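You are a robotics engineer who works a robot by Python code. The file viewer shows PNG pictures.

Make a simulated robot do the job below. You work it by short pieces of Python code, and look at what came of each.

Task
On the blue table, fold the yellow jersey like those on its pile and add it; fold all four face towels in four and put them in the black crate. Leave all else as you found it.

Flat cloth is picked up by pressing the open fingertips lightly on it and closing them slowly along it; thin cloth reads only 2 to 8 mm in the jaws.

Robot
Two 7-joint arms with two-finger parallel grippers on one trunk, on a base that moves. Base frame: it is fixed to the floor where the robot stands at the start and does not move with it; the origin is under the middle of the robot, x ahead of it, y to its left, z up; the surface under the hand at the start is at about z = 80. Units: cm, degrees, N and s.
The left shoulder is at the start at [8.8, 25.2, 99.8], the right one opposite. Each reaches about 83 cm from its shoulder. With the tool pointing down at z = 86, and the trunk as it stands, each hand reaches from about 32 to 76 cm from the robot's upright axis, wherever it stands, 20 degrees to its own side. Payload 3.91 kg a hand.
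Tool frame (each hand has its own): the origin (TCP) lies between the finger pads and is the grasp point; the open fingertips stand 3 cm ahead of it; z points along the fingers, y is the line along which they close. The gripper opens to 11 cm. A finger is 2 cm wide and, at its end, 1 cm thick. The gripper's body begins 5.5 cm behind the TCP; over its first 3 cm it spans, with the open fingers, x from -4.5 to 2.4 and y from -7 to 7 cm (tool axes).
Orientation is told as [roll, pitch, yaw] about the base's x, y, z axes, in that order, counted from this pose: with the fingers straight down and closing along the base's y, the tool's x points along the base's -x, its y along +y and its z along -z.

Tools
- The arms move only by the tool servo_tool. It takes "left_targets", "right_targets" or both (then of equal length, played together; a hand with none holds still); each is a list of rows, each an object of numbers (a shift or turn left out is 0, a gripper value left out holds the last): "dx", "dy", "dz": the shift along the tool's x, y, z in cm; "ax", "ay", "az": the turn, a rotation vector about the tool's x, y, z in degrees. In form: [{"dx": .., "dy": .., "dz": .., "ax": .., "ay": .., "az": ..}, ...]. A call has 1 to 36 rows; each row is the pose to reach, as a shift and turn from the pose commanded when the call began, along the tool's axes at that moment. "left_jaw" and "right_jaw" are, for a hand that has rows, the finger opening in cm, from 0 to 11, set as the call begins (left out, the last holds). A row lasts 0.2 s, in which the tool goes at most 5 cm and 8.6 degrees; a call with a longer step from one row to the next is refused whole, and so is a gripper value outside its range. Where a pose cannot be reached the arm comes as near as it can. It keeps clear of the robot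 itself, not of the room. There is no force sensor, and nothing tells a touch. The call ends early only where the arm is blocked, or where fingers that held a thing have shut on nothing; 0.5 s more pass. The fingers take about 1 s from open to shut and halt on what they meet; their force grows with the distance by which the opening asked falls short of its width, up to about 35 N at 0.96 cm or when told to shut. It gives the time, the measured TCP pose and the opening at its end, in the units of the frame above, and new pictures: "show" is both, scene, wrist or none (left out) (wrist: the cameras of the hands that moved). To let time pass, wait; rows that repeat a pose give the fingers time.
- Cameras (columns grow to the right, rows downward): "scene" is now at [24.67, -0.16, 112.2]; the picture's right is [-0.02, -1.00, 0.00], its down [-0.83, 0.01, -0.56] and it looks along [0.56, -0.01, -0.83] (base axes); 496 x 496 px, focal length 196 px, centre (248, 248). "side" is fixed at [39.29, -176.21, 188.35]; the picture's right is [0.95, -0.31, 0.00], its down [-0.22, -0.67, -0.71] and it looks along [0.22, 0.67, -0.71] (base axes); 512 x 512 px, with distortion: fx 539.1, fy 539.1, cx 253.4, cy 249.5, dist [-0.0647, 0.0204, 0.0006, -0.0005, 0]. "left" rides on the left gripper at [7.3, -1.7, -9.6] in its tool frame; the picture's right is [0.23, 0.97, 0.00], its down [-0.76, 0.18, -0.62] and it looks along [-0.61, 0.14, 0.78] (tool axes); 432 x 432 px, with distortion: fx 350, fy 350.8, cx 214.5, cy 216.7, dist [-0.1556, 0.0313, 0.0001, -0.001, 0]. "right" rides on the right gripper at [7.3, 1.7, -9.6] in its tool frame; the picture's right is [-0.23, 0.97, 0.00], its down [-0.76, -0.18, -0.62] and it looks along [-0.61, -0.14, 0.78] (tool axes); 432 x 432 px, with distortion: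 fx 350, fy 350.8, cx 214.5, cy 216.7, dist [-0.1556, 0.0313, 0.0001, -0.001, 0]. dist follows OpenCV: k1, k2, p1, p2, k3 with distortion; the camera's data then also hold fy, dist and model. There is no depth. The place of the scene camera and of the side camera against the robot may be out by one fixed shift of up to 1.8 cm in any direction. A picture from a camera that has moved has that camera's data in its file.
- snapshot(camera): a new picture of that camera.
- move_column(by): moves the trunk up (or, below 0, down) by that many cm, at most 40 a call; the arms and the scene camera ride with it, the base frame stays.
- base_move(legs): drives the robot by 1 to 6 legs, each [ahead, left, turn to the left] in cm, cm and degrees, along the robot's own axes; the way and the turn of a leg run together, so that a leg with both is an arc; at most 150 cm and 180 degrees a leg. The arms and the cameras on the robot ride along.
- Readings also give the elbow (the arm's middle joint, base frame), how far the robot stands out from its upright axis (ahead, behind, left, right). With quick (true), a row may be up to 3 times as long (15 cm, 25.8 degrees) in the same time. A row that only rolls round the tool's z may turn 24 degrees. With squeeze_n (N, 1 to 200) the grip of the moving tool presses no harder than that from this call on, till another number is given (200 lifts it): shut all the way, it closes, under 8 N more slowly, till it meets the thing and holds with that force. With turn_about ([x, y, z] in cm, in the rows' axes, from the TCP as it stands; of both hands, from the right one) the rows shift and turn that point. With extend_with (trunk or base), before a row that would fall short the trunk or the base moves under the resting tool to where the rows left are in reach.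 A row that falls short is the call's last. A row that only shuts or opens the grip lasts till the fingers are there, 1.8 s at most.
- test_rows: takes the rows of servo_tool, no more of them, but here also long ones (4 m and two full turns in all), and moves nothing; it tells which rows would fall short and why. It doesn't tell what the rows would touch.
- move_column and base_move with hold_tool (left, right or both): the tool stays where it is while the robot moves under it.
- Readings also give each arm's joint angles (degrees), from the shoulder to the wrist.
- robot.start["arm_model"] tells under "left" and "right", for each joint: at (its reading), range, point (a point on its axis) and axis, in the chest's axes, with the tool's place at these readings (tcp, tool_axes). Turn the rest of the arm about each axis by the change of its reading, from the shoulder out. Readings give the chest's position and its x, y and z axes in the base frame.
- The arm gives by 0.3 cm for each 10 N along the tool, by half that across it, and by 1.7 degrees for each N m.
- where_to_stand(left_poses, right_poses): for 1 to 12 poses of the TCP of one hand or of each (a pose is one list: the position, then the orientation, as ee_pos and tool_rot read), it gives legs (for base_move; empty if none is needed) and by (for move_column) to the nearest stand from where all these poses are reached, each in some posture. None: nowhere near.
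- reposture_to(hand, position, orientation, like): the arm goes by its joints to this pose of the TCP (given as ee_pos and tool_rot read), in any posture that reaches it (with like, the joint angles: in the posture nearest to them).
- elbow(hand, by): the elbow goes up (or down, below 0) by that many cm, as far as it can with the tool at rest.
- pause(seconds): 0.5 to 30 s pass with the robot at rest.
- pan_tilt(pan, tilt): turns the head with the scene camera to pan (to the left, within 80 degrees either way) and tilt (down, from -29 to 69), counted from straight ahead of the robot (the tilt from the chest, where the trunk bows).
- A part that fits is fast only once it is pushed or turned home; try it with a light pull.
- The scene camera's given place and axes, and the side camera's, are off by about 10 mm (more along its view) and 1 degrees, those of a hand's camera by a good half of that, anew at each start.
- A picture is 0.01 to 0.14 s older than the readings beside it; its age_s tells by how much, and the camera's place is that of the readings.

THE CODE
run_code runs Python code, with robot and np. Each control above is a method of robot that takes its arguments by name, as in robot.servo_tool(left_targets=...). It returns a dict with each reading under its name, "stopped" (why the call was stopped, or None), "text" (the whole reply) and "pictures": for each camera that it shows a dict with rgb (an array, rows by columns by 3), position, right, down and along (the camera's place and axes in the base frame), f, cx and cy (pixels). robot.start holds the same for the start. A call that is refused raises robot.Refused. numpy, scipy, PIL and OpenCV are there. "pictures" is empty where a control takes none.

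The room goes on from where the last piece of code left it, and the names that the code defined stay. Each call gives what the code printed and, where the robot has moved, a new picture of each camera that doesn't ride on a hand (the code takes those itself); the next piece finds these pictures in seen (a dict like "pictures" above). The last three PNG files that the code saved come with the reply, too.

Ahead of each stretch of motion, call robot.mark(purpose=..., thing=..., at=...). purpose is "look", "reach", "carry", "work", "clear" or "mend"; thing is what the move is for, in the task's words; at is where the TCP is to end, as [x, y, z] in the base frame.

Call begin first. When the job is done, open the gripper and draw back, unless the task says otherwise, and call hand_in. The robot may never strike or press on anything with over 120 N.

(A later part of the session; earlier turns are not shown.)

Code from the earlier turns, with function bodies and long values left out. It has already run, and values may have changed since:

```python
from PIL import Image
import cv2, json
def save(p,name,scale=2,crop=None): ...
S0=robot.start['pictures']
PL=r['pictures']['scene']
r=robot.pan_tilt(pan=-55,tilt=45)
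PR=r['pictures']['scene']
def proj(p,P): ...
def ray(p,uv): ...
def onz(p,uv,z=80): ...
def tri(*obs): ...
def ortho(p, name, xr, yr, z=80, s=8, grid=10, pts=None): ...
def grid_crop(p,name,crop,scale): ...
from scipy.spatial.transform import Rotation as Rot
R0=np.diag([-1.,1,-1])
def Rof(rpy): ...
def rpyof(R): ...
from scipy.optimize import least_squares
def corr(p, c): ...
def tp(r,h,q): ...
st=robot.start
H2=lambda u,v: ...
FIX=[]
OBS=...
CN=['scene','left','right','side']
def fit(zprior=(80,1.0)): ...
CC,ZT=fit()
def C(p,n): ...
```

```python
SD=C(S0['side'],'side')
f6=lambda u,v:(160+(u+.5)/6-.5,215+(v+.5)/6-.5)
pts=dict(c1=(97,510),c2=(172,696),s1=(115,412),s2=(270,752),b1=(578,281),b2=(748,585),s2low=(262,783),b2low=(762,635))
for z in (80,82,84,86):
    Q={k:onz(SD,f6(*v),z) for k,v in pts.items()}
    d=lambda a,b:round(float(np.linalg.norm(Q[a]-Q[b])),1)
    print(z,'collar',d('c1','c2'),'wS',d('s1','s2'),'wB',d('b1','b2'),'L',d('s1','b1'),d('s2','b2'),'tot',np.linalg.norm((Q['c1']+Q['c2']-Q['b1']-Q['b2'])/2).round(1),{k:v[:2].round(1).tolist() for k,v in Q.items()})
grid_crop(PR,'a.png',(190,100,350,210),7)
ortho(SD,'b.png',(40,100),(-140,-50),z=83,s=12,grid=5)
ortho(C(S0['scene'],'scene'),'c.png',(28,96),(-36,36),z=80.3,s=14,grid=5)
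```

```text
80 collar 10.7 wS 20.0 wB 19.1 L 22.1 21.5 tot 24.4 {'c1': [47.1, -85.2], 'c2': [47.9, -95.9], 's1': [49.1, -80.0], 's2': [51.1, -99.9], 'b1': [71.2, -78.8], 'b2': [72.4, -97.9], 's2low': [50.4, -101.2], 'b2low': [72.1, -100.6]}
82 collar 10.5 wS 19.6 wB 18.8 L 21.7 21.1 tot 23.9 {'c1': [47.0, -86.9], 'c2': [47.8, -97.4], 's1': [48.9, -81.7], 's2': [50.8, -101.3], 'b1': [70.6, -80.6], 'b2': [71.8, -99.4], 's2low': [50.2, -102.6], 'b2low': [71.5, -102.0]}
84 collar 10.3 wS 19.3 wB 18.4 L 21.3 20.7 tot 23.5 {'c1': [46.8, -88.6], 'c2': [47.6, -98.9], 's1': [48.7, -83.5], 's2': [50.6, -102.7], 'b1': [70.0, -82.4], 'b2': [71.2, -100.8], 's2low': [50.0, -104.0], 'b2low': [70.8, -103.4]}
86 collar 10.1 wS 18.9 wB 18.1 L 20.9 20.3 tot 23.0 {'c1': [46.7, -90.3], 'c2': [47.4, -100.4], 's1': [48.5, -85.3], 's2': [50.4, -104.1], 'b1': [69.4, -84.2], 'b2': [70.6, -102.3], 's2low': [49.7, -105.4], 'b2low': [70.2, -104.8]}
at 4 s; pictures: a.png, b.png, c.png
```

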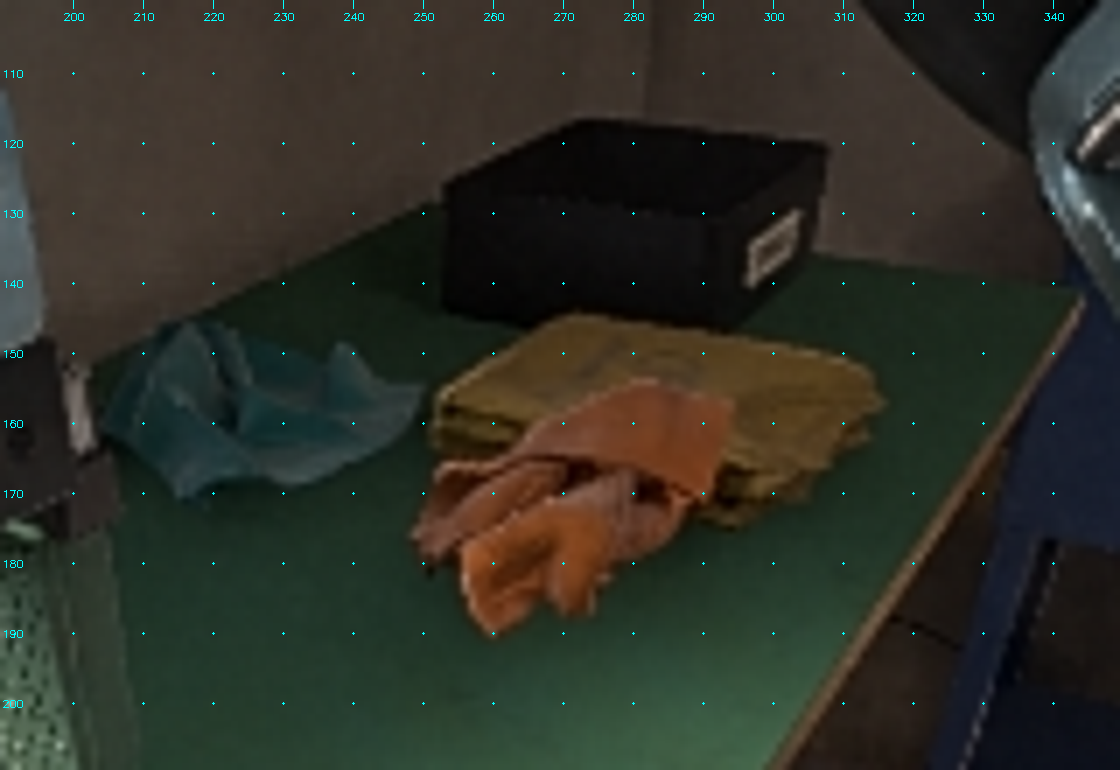

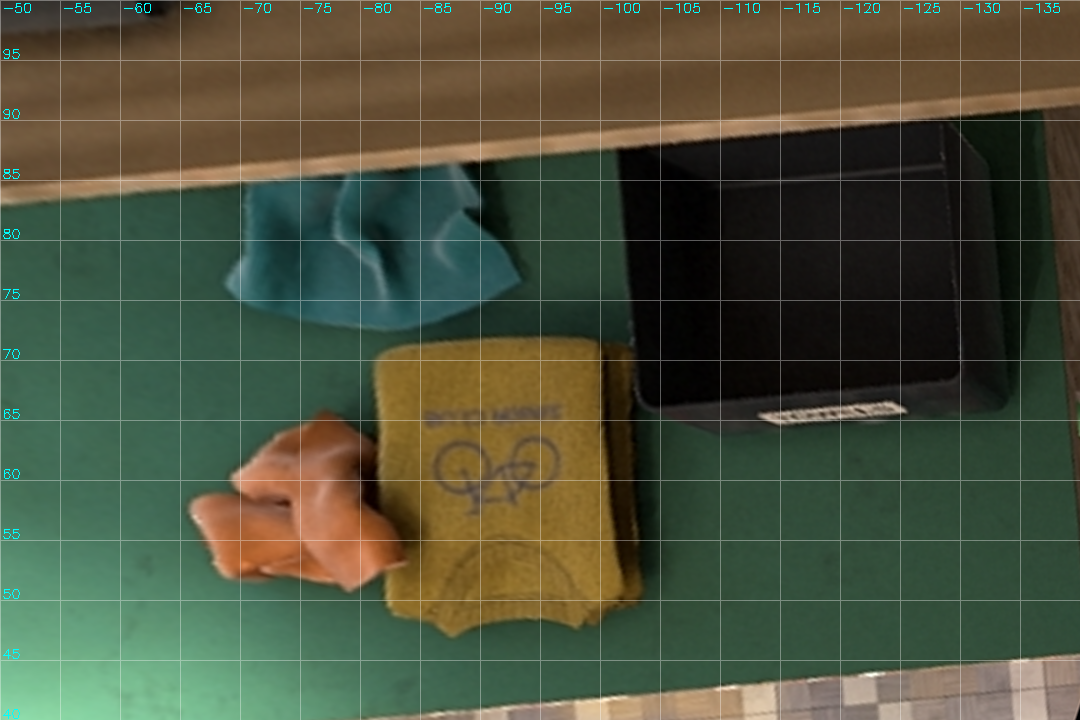

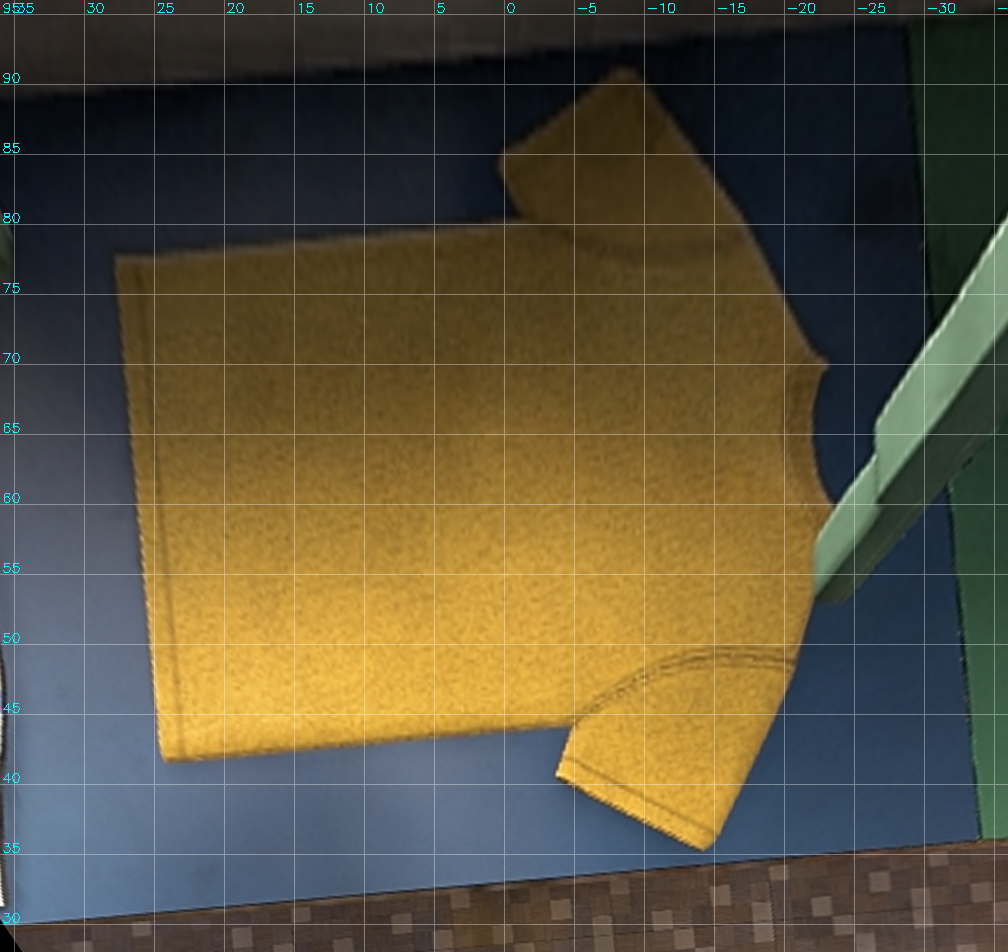

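```python
from scipy.spatial.transform import Slerp, RotationSpline
from scipy.interpolate import PchipInterpolator, CubicSpline
HS=('left','right')
last=r
cmd={h:(np.array(st[h+'_ee_pos'],float),Rof(st[h+'_tool_rot'])) for h in HS}
def sync(r,hs=HS):
    global last
    last=r
    for h in hs: cmd[h]=(np.array(r[h+'_ee_pos'],float),Rof(r[h+'_tool_rot']))
def RR(yaw=0,pitch=0,roll=0): return Rof([roll,pitch,yaw])
def pose(tip,yaw=0,pitch=0,roll=0):
    R=RR(yaw,pitch,roll); return (np.array(tip,float)-3*R[:,2],R)
def tipof(P): return P[0]+3*P[1][:,2]
def meas(h,r=None):
    r=r or last; return (np.array(r[h+'_ee_pos'],float),Rof(r[h+'_tool_rot']))
def torows(h,poses):
    p0,Rc=cmd[h];out=[]
    for p,R in poses:
        d=Rc.T@(p-p0);a=np.degrees(Rot.from_matrix(Rc.T@R).as_rotvec())
        out.append(dict(dx=float(d[0]),dy=float(d[1]),dz=float(d[2]),ax=float(a[0]),ay=float(a[1]),az=float(a[2])))
    return out
def ang(A,B): return np.degrees(Rot.from_matrix(A.T@B).magnitude())
def plan(W,v=4.0,w=7.5,ease=.5):
    # W: hand -> waypoints (same count); smooth path of fingertips through them
    hs=list(W);K={h:[cmd[h]]+list(W[h]) for h in hs};m=len(K[hs[0]])
    seg=[max(max(np.linalg.norm(tipof(K[h][i+1])-tipof(K[h][i]))/v,np.linalg.norm(K[h][i+1][0]-K[h][i][0])/v,ang(K[h][i][1],K[h][i+1][1])/w) for h in hs)+1e-3 for i in range(m-1)]
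    T=np.r_[0,np.cumsum(seg)]
    n=max(1,int(np.ceil(T[-1])))
    while True:
        s=np.arange(1,n+1)/n; s=(1-ease)*s+ease*(3*s*s-2*s**3); t=np.minimum(s*T[-1],T[-1]); out={};ok=True
        for h in hs:
            tp_=PchipInterpolator(T,np.array([tipof(k) for k in K[h]]))(t)
            Rs=Slerp(T,Rot.from_matrix([k[1] for k in K[h]]))(t).as_matrix()
            out[h]=[(a-3*R[:,2],R) for a,R in zip(tp_,Rs)]
            pr=cmd[h]
            for q in out[h]:
                if np.linalg.norm(q[0]-pr[0])>min(4.85,v*1.3) or ang(pr[1],q[1])>8.4: ok=False
                pr=q
        if ok: return out
        n+=1
def brief(r):
    s='t=%.1f stopped=%s base=%s'%(r['time_s'],r['stopped'],r['robot x, y, heading'])
    for h in HS:
        s+='\n %s tip %s rot %s open %.2f  tcp-cmd %s'%(h,tipof(meas(h,r)).round(2),r[h+'_tool_rot'],r[h+'_opening'],(meas(h,r)[0]-cmd[h][0]).round(2))
    return s
def play(P,lj=None,rj=None,show=None,quiet=False,**kw):
    global last
    n=len(next(iter(P.values())))
    for i in range(0,n,36):
        a=dict(kw)
        for h in P: a[h+'_targets']=torows(h,P[h][i:i+36])
        if lj is not None and 'left' in P: a['left_jaw']=lj
        if rj is not None and 'right' in P: a['right_jaw']=rj
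        if show and i+36>=n: a['show']=show
        r=robot.servo_tool(**a); last=r
        for h in P: cmd[h]=P[h][min(i+36,n)-1]
        if r['stopped']:
            print('STOPPED',r['text']); sync(r,list(P)); return r
    if not quiet: print(brief(r))
    return r
def go(left=None,right=None,v=4.0,w=7.5,ease=.5,**kw):
    W={}
    for h,x in (('left',left),('right',right)):
        if x is not None: W[h]=[x] if isinstance(x,tuple) else x
    return play(plan(W,v,w,ease),**kw)
def test(left=None,right=None):
    a={}
    for h,x in (('left',left),('right',right)):
        if x is not None: a[h+'_targets']=torows(h,[x] if isinstance(x,tuple) else x)
    r=robot.test_rows(**a); return r['text']
def flat(P): return [float(x) for x in list(P[0])+list(rpyof(P[1]))]
def stand(left=None,right=None):
    a={}
    if left: a['left_poses']=[flat(p) for p in left]
    if right: a['right_poses']=[flat(p) for p in right]
    return robot.where_to_stand(**a)['text']
JH=np.array([59.6,26.1]);JY=5.45
JU=np.array([np.sin(np.radians(JY)),-np.cos(np.radians(JY))]);JV=np.array([-JU[1],JU[0]])
def J(a,b,z=80.): return np.r_[JH+a*JU+b*JV,z]
print(J(3.2,-16.7),J(35.5,-25.3))
for ps,pe in((-20,20),(-10,0),(-30,35)):
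    L=[pose(J(3.2,-16.7,87),JY,ps),pose(J(3.2,-16.7),JY,ps),pose(J(3.2,-9.7,86),JY,(ps+pe)/2),pose(J(3.2,-2.7,82),JY,pe)]
    Rr=[pose(J(35.5,-25.3,87),-24,ps),pose(J(35.5,-25.3),-24,ps),pose(J(35.5,-9.7,92),JY,(ps+pe)/2),pose(J(35.5,5.9,82),35,pe)]
    print(ps,pe,test(L,Rr)); print(stand(L,Rr))
L=[pose(J(3.2,16.7),JY,-10),pose(J(3.2,2.7,82),JY,-50)];Rr=[pose(J(35.5,25.3),35,-20),pose(J(35.5,-5.9,82),-24,-50)]
print(stand(L,Rr))
print('knee',tri((C(S0['scene'],'scene'),(290,424)),(SD,(68,248))))
```

```text
[43.27941963 21.32834867 80.        ] [ 37.7860556 -11.6424407  80.       ]
-20 20 right hand would fall short: row 4 (row 4: joint 7 at its end (1 is at the shoulder); short by 5.7 cm and 10.0 degrees; no clear posture reaches the last pose from here; it does with the base 10.0 cm ahead and 0.0 to the left and the trunk moved by -15.0; with extend_with the robot looks for a place from which the rows are in reach)
legs: [[15.0, -7.5, 0.0], [0.0, 0.0, 15.0]]
by: 20.0
-10 0 right hand would fall short: row 4 (row 4: joint 7 at its end (1 is at the shoulder); short by 1.5 cm and 2.0 degrees; another posture of the arm reaches the last pose; with extend_with the robot looks for a place from which the rows are in reach)
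legs: [[7.5, -15.0, 0.0], [0.0, 0.0, 15.0]]
by: 0.0
-30 35 left hand would fall short: row 1, 2 (row 1: joint 4 at its end (1 is at the shoulder); short by 0.6 cm and 1.0 degrees; another posture of the arm reaches the last pose; with extend_with the robot looks for a place from which the rows are in reach)
right hand would fall short: row 4 (row 4: joint 6, 7 at its end (1 is at the shoulder); short by 8.4 cm and 19.0 degrees; no clear posture reaches the last pose from here; it does with the base 20.0 cm ahead and 0.0 to the left; with extend_with the robot looks for a place from which the rows are in reach)
legs: None
by: None
legs: [[15.0, -7.5, 0.0], [0.0, 0.0, 15.0]]
by: 0.0
knee (array([ 15.45184949, -11.65364084,  39.02806397]), [0.08564710610862387, 0.08564710610862752])
at 4 s; pictures: scene, side
```

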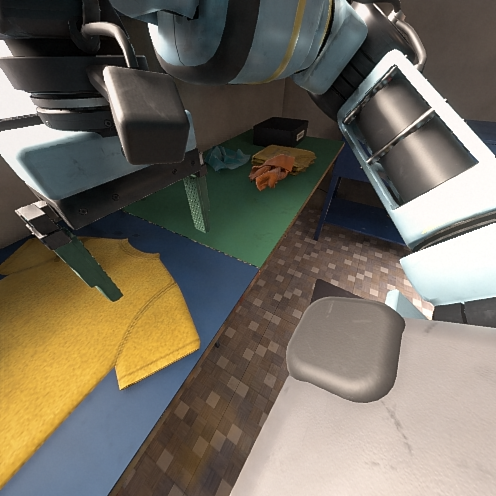

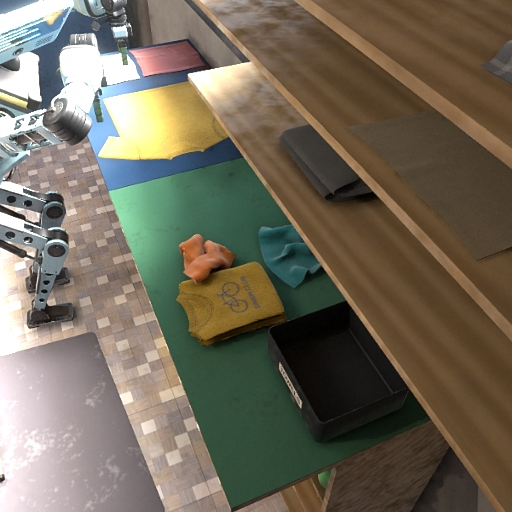

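```python
AM={h:{k:np.array(v,float) for k,v in st['arm_model'][h].items()} for h in HS}
def rodr(a,t):
    K=np.array([[0,-a[2],a[1]],[a[2],0,-a[0]],[-a[1],a[0],0]]);return np.eye(3)+np.sin(t)*K+(1-np.cos(t))*K@K
for h in HS: AM[h]['axis']/=np.linalg.norm(AM[h]['axis'],axis=1)[:,None]
def fk(h,q):
    m=AM[h];R=np.eye(3);t=np.zeros(3);P=[];A=[]
    for i in range(7):
        P.append(R@m['point'][i]+t);A.append(R@m['axis'][i])
        Ri=rodr(m['axis'][i],np.radians(q[i]-m['at'][i]));t=R@(m['point'][i]-Ri@m['point'][i])+t;R=R@Ri
    return R@m['tcp']+t,R@m['tool_axes'].T,np.array(P),np.array(A)
def chest(r=None):
    r=r or last; return np.array(r['chest position'],float),np.array(r['chest axes'],float).T
for h in HS:
    p,R,P,A=fk(h,AM[h]['at']);cp,cR=chest()
    print(h,(cp+cR@p).round(2),rpyof(cR@R).round(1),(cp+P@cR.T).round(1).tolist())
def ik(h,Pz,q0,ch,it=60):
    cp,cR=ch;pt=cR.T@(Pz[0]-cp);Rt=cR.T@Pz[1];q=np.array(q0,float);lo,hi=AM[h]['range'].T;mid=(lo+hi)/2
    for k in range(it):
        p,R,P,A=fk(h,q);E=Rt@R.T;U,_,Vt=np.linalg.svd(E)
        e=np.r_[pt-p,20*Rot.from_matrix(U@Vt).as_rotvec()]
        Jm=np.vstack([np.cross(A,p-P).T,20*A.T])
        mg=np.minimum(q-lo,hi-q);g=np.where(mg<25,np.sign(mid-q)*(25-mg)/25,0)*.03
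        w=np.where(mg<1,.02,1.);Jw=Jm*w
        Ji=Jw.T@np.linalg.inv(Jw@Jw.T+.5*np.eye(6))
        dq=w*(Ji@e)+(np.eye(7)-np.linalg.pinv(Jm)@Jm)@g*(k<it-12)
        dq*=min(1,.25/(np.abs(dq).max()+1e-9))
        q=np.clip(q+np.degrees(dq),lo,hi)
        if np.linalg.norm(e)<.02 and np.abs(dq).max()<2e-3: break
    return q,np.linalg.norm(e),cp+P@cR.T
def chest_at(x,y,hd,r=None):
    r=r or last;cp,cR=chest(r);b=r['robot x, y, heading']
    Rz=rodr([0,0,1],np.radians(hd-b[2]));return Rz@(cp-[b[0],b[1],0])+[x,y,0],Rz@cR
def chain(h,poses,ch=None,q0=None,pr=True):
    ch=ch or chest();q=np.array(last[h+'_joint angles'] if q0 is None else q0,float);worst=0;mm=999;lo,hi=AM[h]['range'].T
    for Pz in poses:
        q,e,P=ik(h,Pz,q,ch);worst=max(worst,e);mm=min(mm,np.minimum(q-lo,hi-q).min())
        if pr: print(h,tipof(Pz).round(0),'q',q.round(0),'err %.1f'%e,'elbow',P[3].round(0),'wrist',P[5].round(0))
    return worst,mm
ps,pe=-15,10
L=[pose(J(3.2,-16.7),JY,ps),pose(J(3.2,-9.7,86),JY,(ps+pe)/2),pose(J(3.2,-2.7,82),JY,pe)]
Rr=[pose(J(35.5,-25.3),-24,ps),pose(J(35.5,-9.7,92),JY,(ps+pe)/2),pose(J(35.5,5.9,82),35,pe)]
chain('left',L);chain('right',Rr)
print(robot.start['text'][:200])
```

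```text
left [53.07 23.87 98.61] [-0.5  0.3  0.1] [[8.8, 18.2, 99.8], [8.8, 25.2, 99.8], [15.2, 32.1, 103.2], [32.2, 45.9, 111.7], [40.3, 40.2, 114.3], [53.2, 24.0, 117.6], [53.1, 24.0, 112.1]]
right [ 39.83 -16.77 101.51] [ 0.3 -0.3 -0.1] [[8.8, -18.2, 99.8], [8.8, -25.2, 99.8], [15.1, -32.0, 103.4], [31.5, -45.7, 113.2], [35.8, -37.0, 116.6], [39.7, -16.9, 120.5], [39.7, -16.8, 115.0]]
left [43. 21. 80.] q [ 146.   53. -109.  137.   81.  -79.   89.] err 0.0 elbow [ 30.  50. 106.] wrist [ 38.  21. 101.]
left [50. 22. 86.] q [ 149.   47. -105.  111.  103.  -86.   67.] err 0.0 elbow [ 32.  47. 109.] wrist [ 49.  22. 108.]
left [57. 23. 82.] q [ 140.   35. -106.   82.  110.  -91.   49.] err 0.0 elbow [ 37.  42. 106.] wrist [ 61.  23. 104.]
right [ 38. -12.  80.] q [ 145.   29. -105.  138.  -94.   84.  -48.] err 0.0 elbow [ 38. -39. 109.] wrist [ 33.  -9. 101.]
right [ 53. -10.  92.] q [ 148.   26.  -95.   94.  -72.   92. -119.] err 0.0 elbow [ 38. -37. 111.] wrist [ 52. -10. 114.]
right [69. -9. 82.] q [ 132.    3.  -97.   37.  -83.   97. -172.] err 4.4 elbow [ 42. -24. 101.] wrist [ 69.  -9. 104.]
time_s: 0.0
left_ee_pos: [53.05, 23.87, 98.61]
left_tool_rot: [-0.5, 0.3, 0.1]
left_opening: 11.0
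left_joint angles: [153.8, 43.4, -98.6, 94.7, 111.6, -98.9, 51.7]
left_elbow: [32.2, 45.9, 111.7]
righ
at 4 s; pictures: none, as the robot has not moved
```

```python
ps=-15
L=[pose(J(3.2,-16.7,86),JY,ps),pose(J(3.2,-16.7),JY,ps),pose(J(3.2,-9.7,86),JY,0),pose(J(3.2,-2.7,82),JY,15)]
Rr=[pose(J(35.5,-25.3,86),-24,ps),pose(J(35.5,-25.3),-24,ps),pose(J(35.5,-9.7,92),0,-8),pose(J(35.5,5.9,82),20,0)]
t=test(L,Rr);print(t)
chain('right',Rr)
if 'short' not in t:
    robot.mark(purpose="reach",thing="yellow jersey",at=list(L[1][0].round(1)))
    r=robot.pan_tilt(pan=3,tilt=52); last=r
    r=go(L[0],Rr[0],lj=4.0,rj=4.0,show='both')
    save(r['pictures']['left'],'a.png');save(r['pictures']['right'],'b.png')
    print(r['text'])
```

```text
every row is in reach
right [ 38. -12.  86.] q [149.  31. -96. 136. -83.  89. -52.] err 0.0 elbow [ 37. -40. 112.] wrist [ 33.  -9. 107.]
right [ 38. -12.  80.] q [ 143.   29. -103.  138.  -94.   86.  -48.] err 0.0 elbow [ 38. -39. 108.] wrist [ 33.  -9. 101.]
right [ 53. -10.  92.] q [ 147.   28.  -94.   99.  -78.   91. -109.] err 0.0 elbow [ 38. -38. 111.] wrist [ 50. -10. 114.]
right [69. -9. 82.] q [ 132.    3.  -97.   39.  -81.   91. -165.] err 0.0 elbow [ 42. -24. 103.] wrist [ 69.  -9. 104.]
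t=6.9 stopped=None base=[0.21, 0.29, -0.1]
 left tip [43.25 21.32 85.98] rot [-0.1, -15.2, 5.4] open 3.99  tcp-cmd [-0.04 -0.   -0.02]
 right tip [ 37.79 -11.64  86.02] rot [0.3, -15.0, -23.9] open 4.02  tcp-cmd [-0.01 -0.01  0.02]
time_s: 6.9
left_ee_pos: [42.47, 21.25, 88.88]
left_tool_rot: [-0.1, -15.2, 5.4]
left_opening: 3.99
left_joint angles: [148.1, 54.4, -98.5, 135.3, 90.8, -86.4, 85.7]
left_elbow: [29.21, 50.51, 107.59]
right_ee_pos: [37.07, -11.34, 88.92]
right_tool_rot: [0.3, -15.0, -23.9]
right_opening: 4.02
right_joint angles: [148.7, 31.0, -95.0, 136.4, -83.5, 89.8, -52.1]
right_elbow: [36.62, -39.79, 111.19]
left joints allow a turn about the tool's z of: [250.0, -80.0]
right joints allow a turn about the tool's z of: [220.0, -120.0]
trunk travel left (down, up): [-25.7, 25.8]
robot x, y, heading: [0.21, 0.29, -0.1]
stands out: [46.0, 32.0, 57.0, 46.0]
chest position: [7.2, 0.0, 100.95]
chest axes: [[0.8105, 0.0, -0.5857], [0.0, 1.0, 0.0], [0.5857, 0.0001, 0.8105]]
head pan, tilt: [3.0, 52.0]
at 7 s; pictures: scene, side, a.png, b.png
```

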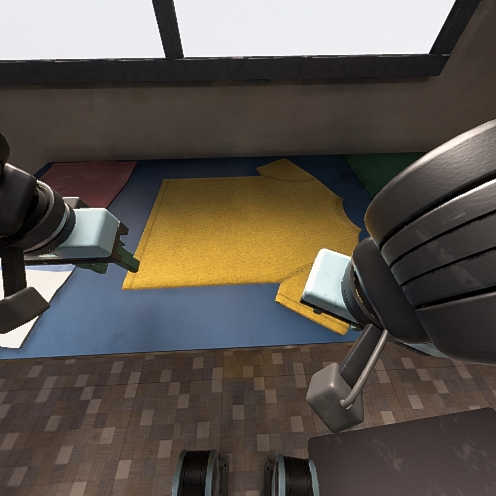

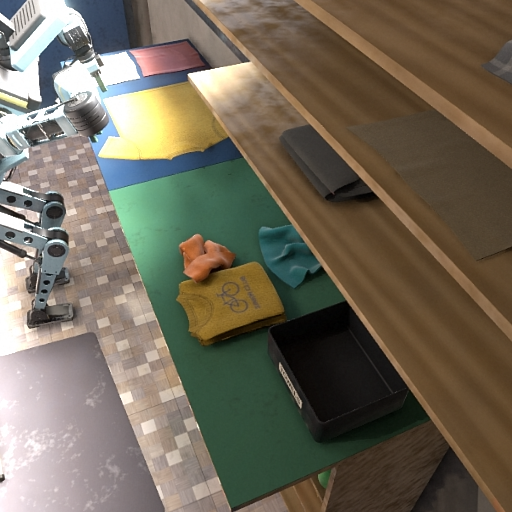

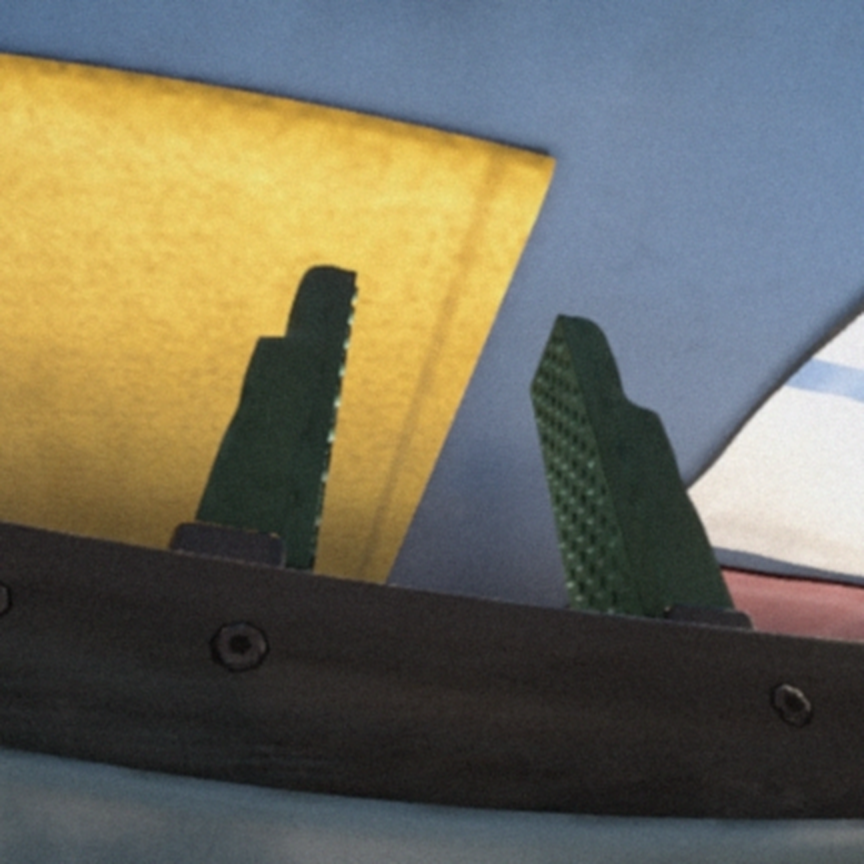

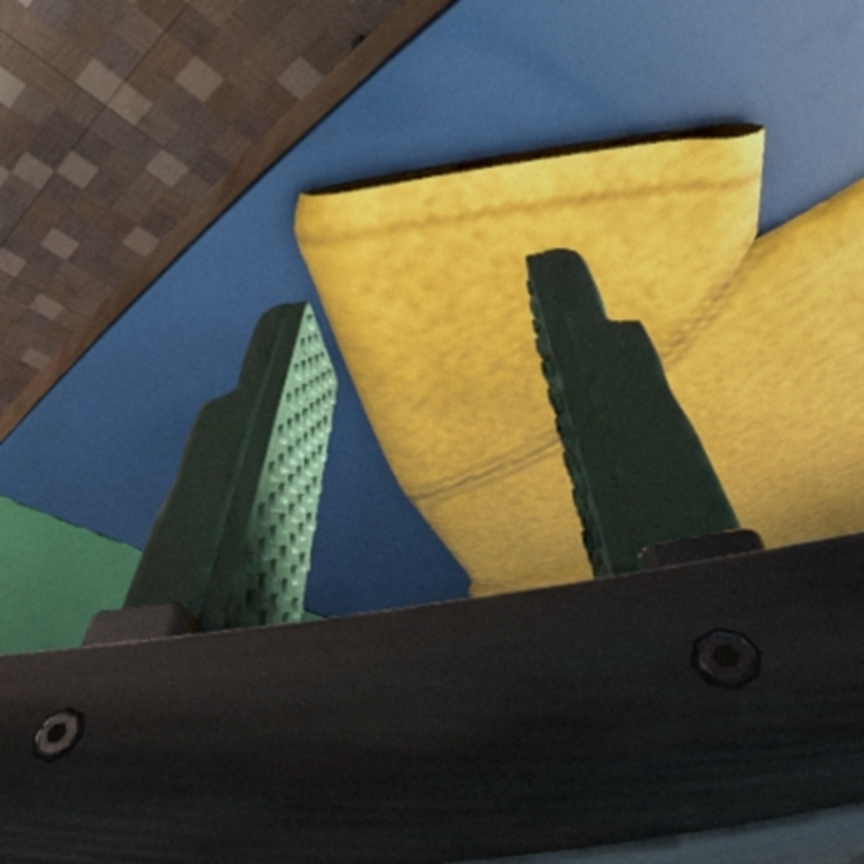

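```python
W1=r['pictures'];R1=r
def W(h,uv,z=80.3,P=None): return onz(C((P or last['pictures'])[h],h),H2(*uv),z)
print('L corner',W('left',(555,158)).round(2),'edge',W('left',(0,52)).round(2),'hem',W('left',(388,583)).round(2))
print('R outer',W('right',(297,197)).round(2),'under',W('right',(765,128)).round(2),'pit',W('right',(756,238)).round(2),'sh',W('right',(408,497)).round(2))
print(tri((C(S0['right'],'right'),H2(736,94)),(C(W1['right'],'right'),H2(765,128))))
print(tri((C(S0['right'],'right'),H2(709,181)),(C(W1['right'],'right'),H2(756,238))))
for h in HS:
    for q in [(1,2,3),(-1,2,3),(1,-2,3)]: print(h,q,(proj(C(W1[h],h),tp(r,h,q))*2+.5).round(0))
```

```text
L corner [41.9  23.44 80.3 ] edge [43.32  9.61 80.3 ] hem [68.08 26.15 80.3 ]
R outer [ 36.8  -14.46  80.3 ] under [42.35 -3.85 80.3 ] pit [45.74 -5.11 80.3 ] sh [ 50.06 -21.08  80.3 ]
(array([41.87719891, -3.98823199, 80.8337077 ]), [0.05646096182496038, 0.056460961824950834])
(array([45.575295  , -5.13249608, 80.45248849]), [0.01100307393438111, 0.01100307393438558])
left (1, 2, 3) [556. 310.]
left (-1, 2, 3) [527. 390.]
left (1, -2, 3) [360. 269.]
right (1, 2, 3) [517. 255.]
right (-1, 2, 3) [532. 348.]
right (1, -2, 3) [306. 299.]
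at 7 s; pictures: none, as the robot has not moved
```

```python
gl=np.array([41.9,23.44])+3.3*JU+1.6*JV
e=np.array([42.1,-3.9])-np.array([36.6,-14.5]);e/=np.linalg.norm(e);nrm=np.array([e[1],-e[0]])
gr=np.array([36.6,-14.5])+3.3*e+1.6*nrm; yr=-np.degrees(np.arctan2(e[0],e[1]))
print(gl,gr,yr)
ps=-6
def X(g,z): return np.r_[np.asarray(g)[:2],z]
r=go([pose(X(gl,82),JY,ps),pose(X(gl,80.2),JY,ps)],[pose(X(gr,82),yr,ps),pose(X(gr,80.2),yr,ps)],v=1.5,ease=.8,show='wrist')
def wr(r,s=1.5,name='w.png'):
    ims=[np.rot90(r['pictures'][h]['rgb'],0) for h in HS if h in r['pictures']]
    save(np.hstack(ims),name,s)
wr(r)
```

```text
[43.80619146 20.30688109] [ 39.5400576  -12.30772691] -27.42335070710951
t=8.4 stopped=None base=[0.22, 0.29, -0.1]
 left tip [43.8  20.31 80.18] rot [0.0, -6.0, 5.4] open 3.99  tcp-cmd [-0.    0.   -0.02]
 right tip [ 39.57 -12.31  80.6 ] rot [0.2, -6.2, -27.4] open 4.00  tcp-cmd [ 0.02 -0.01  0.4 ]
at 9 s; pictures: scene, side, w.png
```

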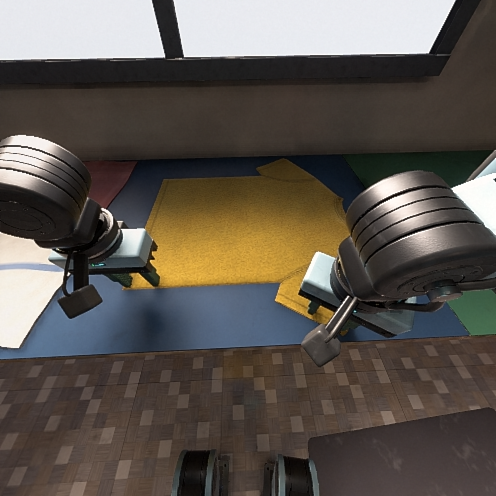

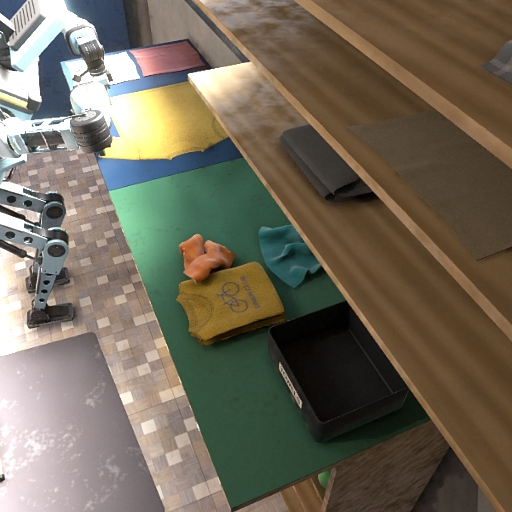

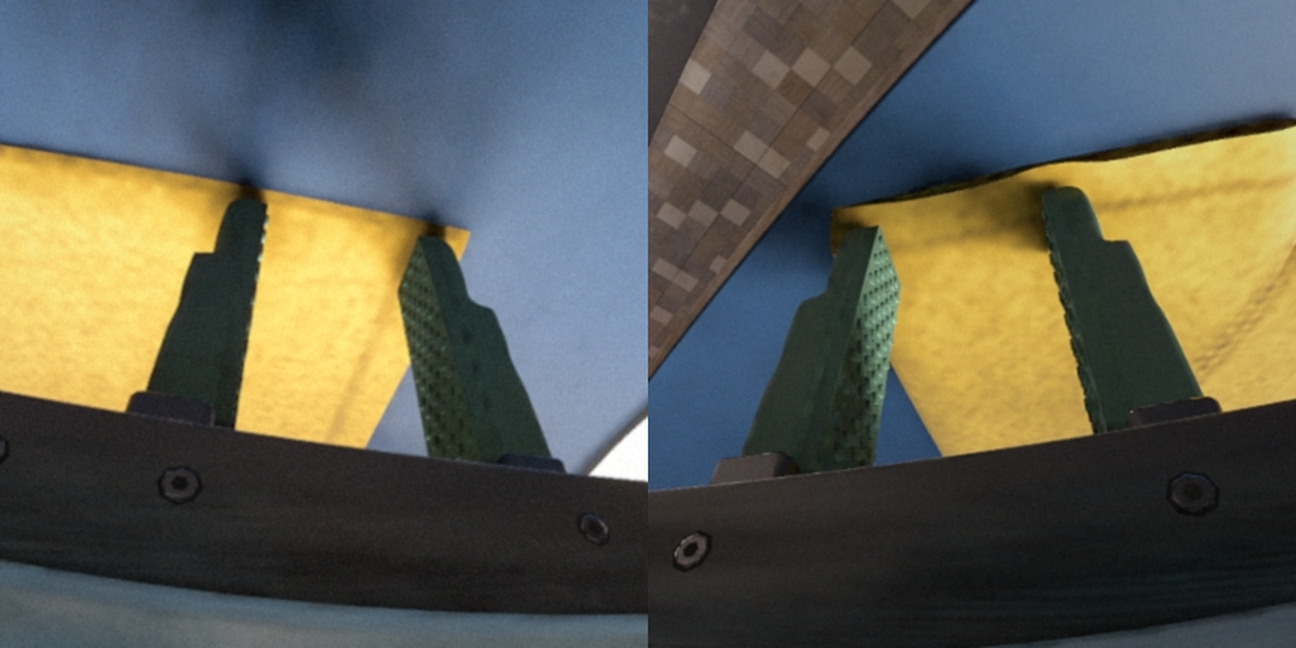

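```python
r=go(pose(X(gl,79.7),JY,ps),pose(X(gr,80.38),yr,ps),v=1,show='wrist');wr(r)
```

```text
t=9.0 stopped=None base=[0.21, 0.29, -0.1]
 left tip [43.83 20.29 80.03] rot [-0.2, -6.3, 5.5] open 3.98  tcp-cmd [ 0.01 -0.01  0.33]
 right tip [ 39.57 -12.3   80.62] rot [0.1, -6.1, -27.4] open 4.00  tcp-cmd [0.02 0.   0.24]
at 9 s; pictures: scene, side, w.png
```

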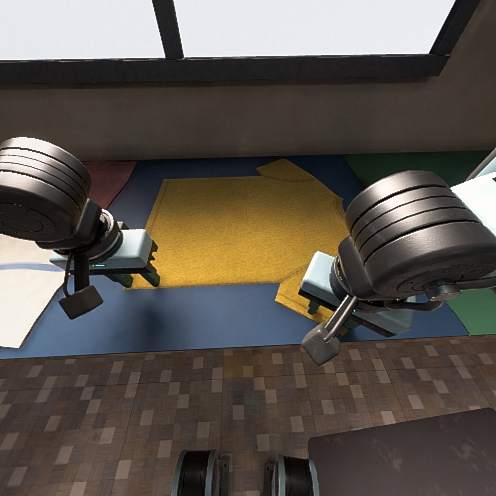

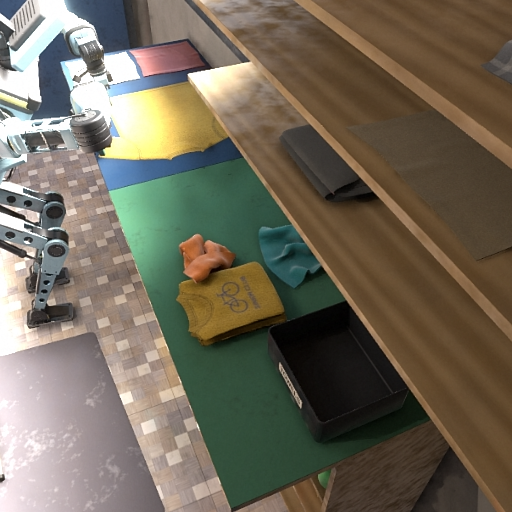

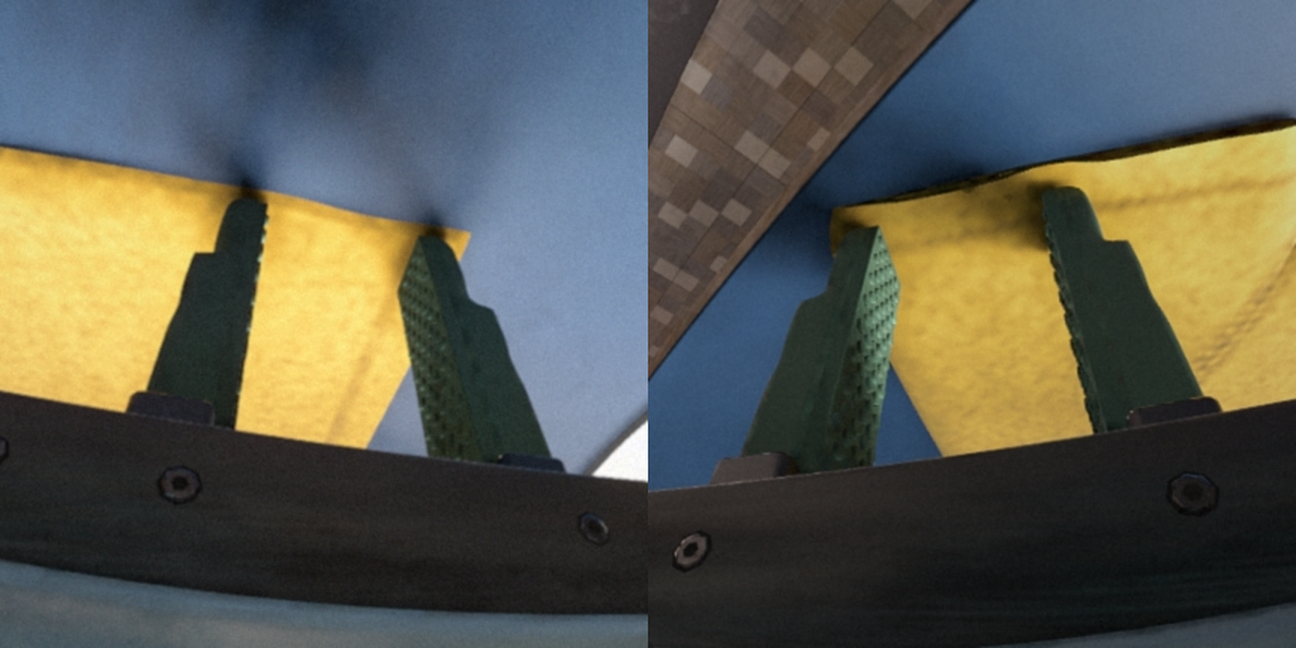

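```python
def hold(hs,n=1): return {h:[cmd[h]]*n for h in hs}
def jaws(hs,j,n=1,**kw): return play(hold(hs,n),lj=j,rj=j,**kw)
cmd_l=pose(X(gl,79.8),JY,ps)
r=play({'left':[cmd_l],'right':[cmd['right']]},lj=2.7,rj=2.7)
r=jaws(HS,1.4)
r=jaws(HS,0,show='wrist');wr(r)
```

```text
t=9.7 stopped=None base=[0.21, 0.29, -0.1]
 left tip [43.83 20.25 80.03] rot [-0.3, -6.0, 5.5] open 2.71  tcp-cmd [ 0.03 -0.04  0.23]
 right tip [ 39.58 -12.28  80.62] rot [0.3, -6.2, -27.5] open 2.71  tcp-cmd [0.03 0.02 0.24]
t=11.1 stopped=None base=[0.21, 0.29, -0.1]
 left tip [43.85 20.23 80.05] rot [-0.3, -6.0, 5.5] open 1.36  tcp-cmd [ 0.05 -0.06  0.25]
 right tip [ 39.57 -12.26  80.62] rot [0.2, -6.2, -27.5] open 1.48  tcp-cmd [0.02 0.04 0.24]
t=16.2 stopped=None base=[0.21, 0.29, -0.1]
 left tip [43.87 20.28 80.05] rot [0.0, -6.2, 5.4] open 0.51  tcp-cmd [ 0.06 -0.03  0.25]
 right tip [ 39.6  -12.26  80.62] rot [0.4, -5.8, -27.5] open 0.34  tcp-cmd [0.06 0.02 0.24]
at 16 s; pictures: scene, side, w.png
```

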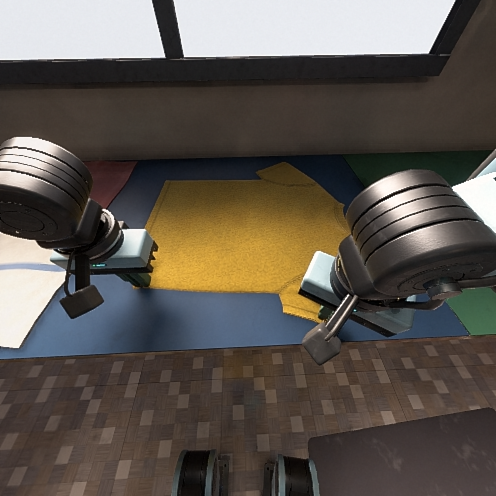

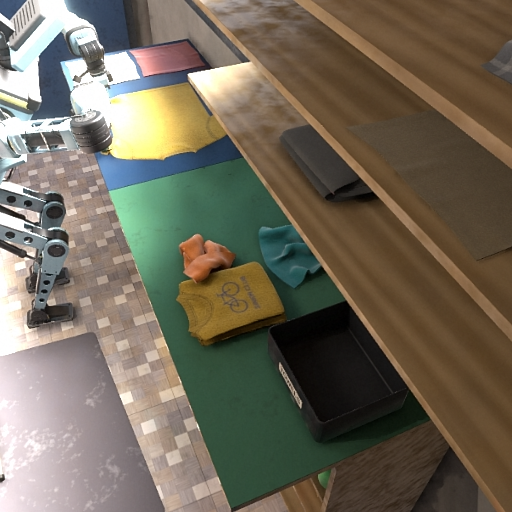

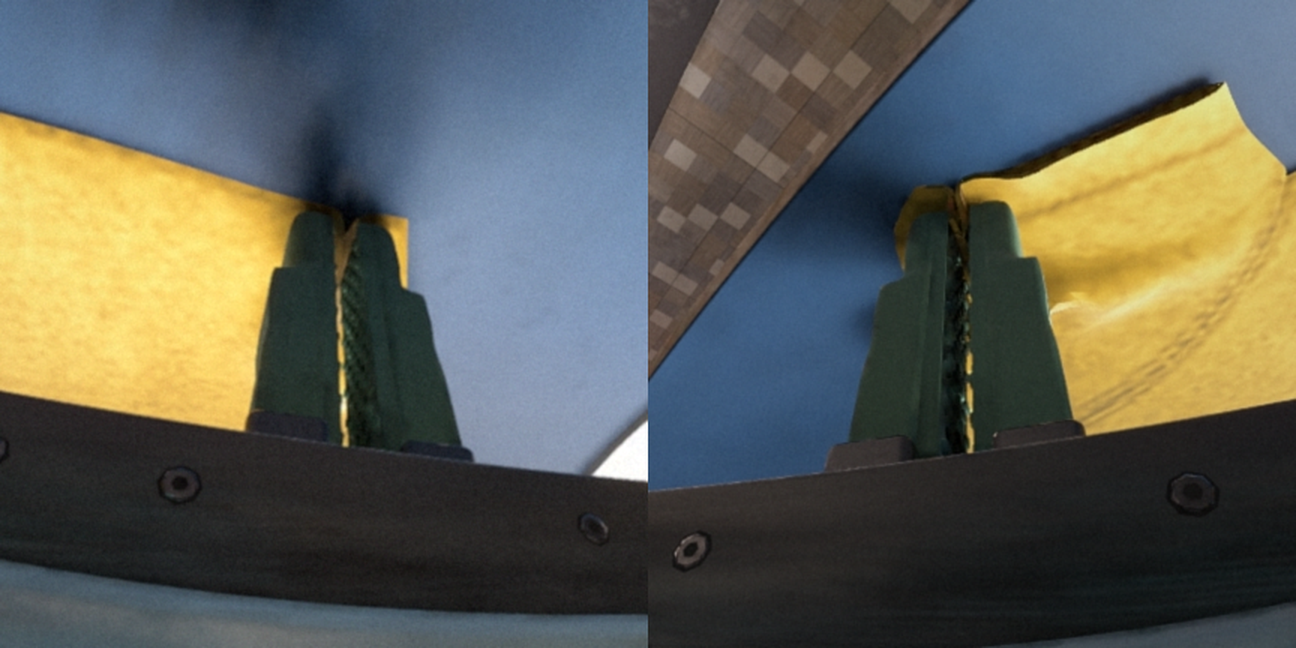

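```python
def scene(): return C(robot.snapshot(camera='scene')['pictures']['scene'],'scene')
def side(): return C(robot.snapshot(camera='side')['pictures']['side'],'side')
ortho(C(seen['scene'],'scene'),'a.png',(28,96),(-36,36),z=80.3,s=14,grid=5)
```

```text
at 16 s; pictures: a.png
```

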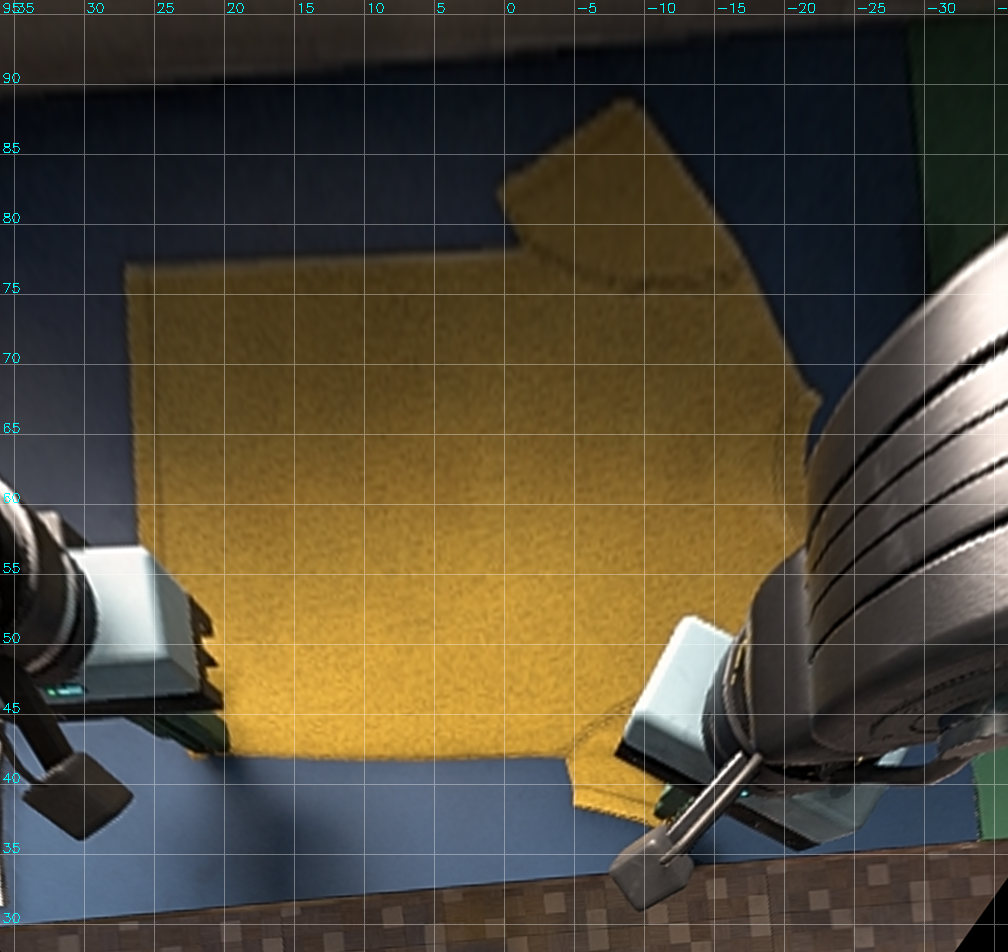

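```python
def setJ(h,y):
    global JH,JY,JU,JV
    JH=np.array(h,float);JY=y;JU=np.array([np.sin(np.radians(JY)),-np.cos(np.radians(JY))]);JV=np.array([-JU[1],JU[0]])
def ab(p): d=np.asarray(p)[:2]-JH; return np.round([d@JU,d@JV],1)
setJ((59.0,26.2),2.9)
OFF={'left':np.array([.3,-.7,-.3]),'right':np.array([1.3,-.2,.3])}  # told = true + OFF
def JL(a,b,z): return J(a,b,z)+OFF['left']
def JR(a,b,z): return J(a,b,z)+OFF['right']
print(ab(X(gl,0)-OFF['left']),ab(X(gr,0)-OFF['right']))
robot.mark(purpose="work",thing="yellow jersey",at=list(JL(5,-4.3,85).round(1)))
L=[pose(JL(5,-15.2,83),JY,-6),pose(JL(5.2,-12.5,85.3),JY,-2),pose(JL(5.2,-9,86),JY,5)]
Rr=[pose(JR(35.6,-22.5,86),-22,-8),pose(JR(34.6,-17,91.5),-12,-6),pose(JR(34.2,-9,93.5),0,-2)]
r=go(L,Rr,v=2.2,w=5,show='wrist');wr(r)
```

```text
[  4.4 -15.7] [ 37.2 -22.7]
t=19.1 stopped=None base=[0.21, 0.29, -0.1]
 left tip [50.58 19.84 85.71] rot [-0.2, 4.8, 2.8] open 0.49  tcp-cmd [-0.01 -0.    0.01]
 right tip [53.02 -8.61 93.8 ] rot [0.0, -2.1, 0.0] open 0.34  tcp-cmd [-0.03  0.    0.  ]
at 19 s; pictures: scene, side, w.png
```

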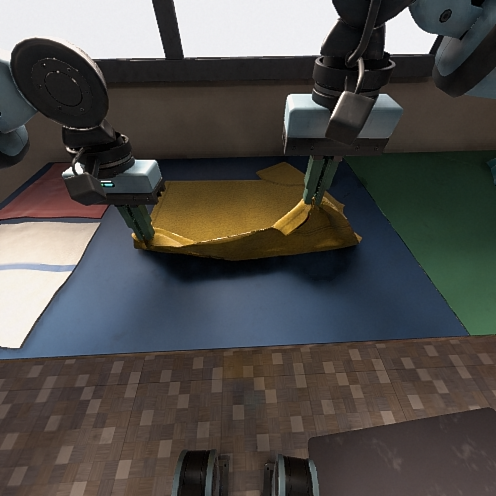

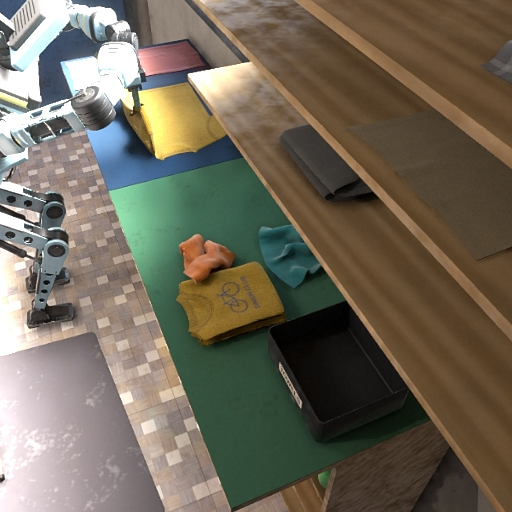

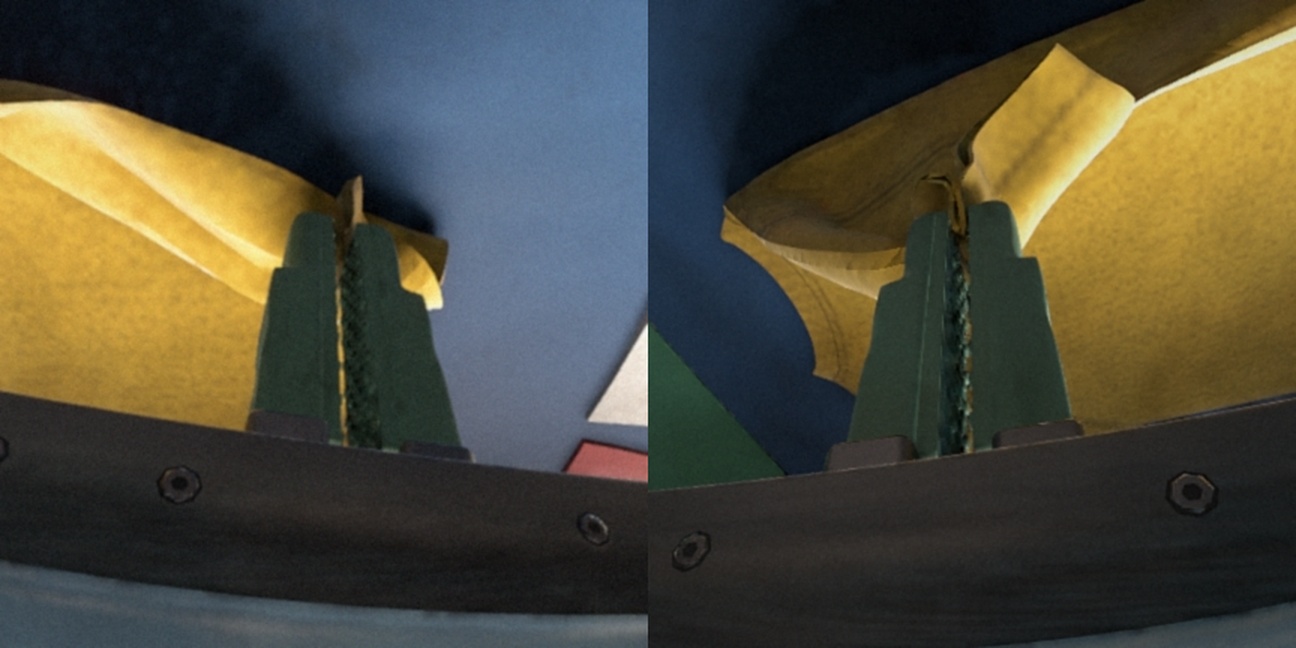

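```python
ortho(C(seen['scene'],'scene'),'a.png',(28,96),(-36,36),z=80.3,s=12,grid=5)
save(seen['scene'],'b.png',4,crop=(110,140,380,290))
save(seen['side'],'c.png',6,crop=(95,50,255,180))
```

```text
at 19 s; pictures: a.png, b.png, c.png
```

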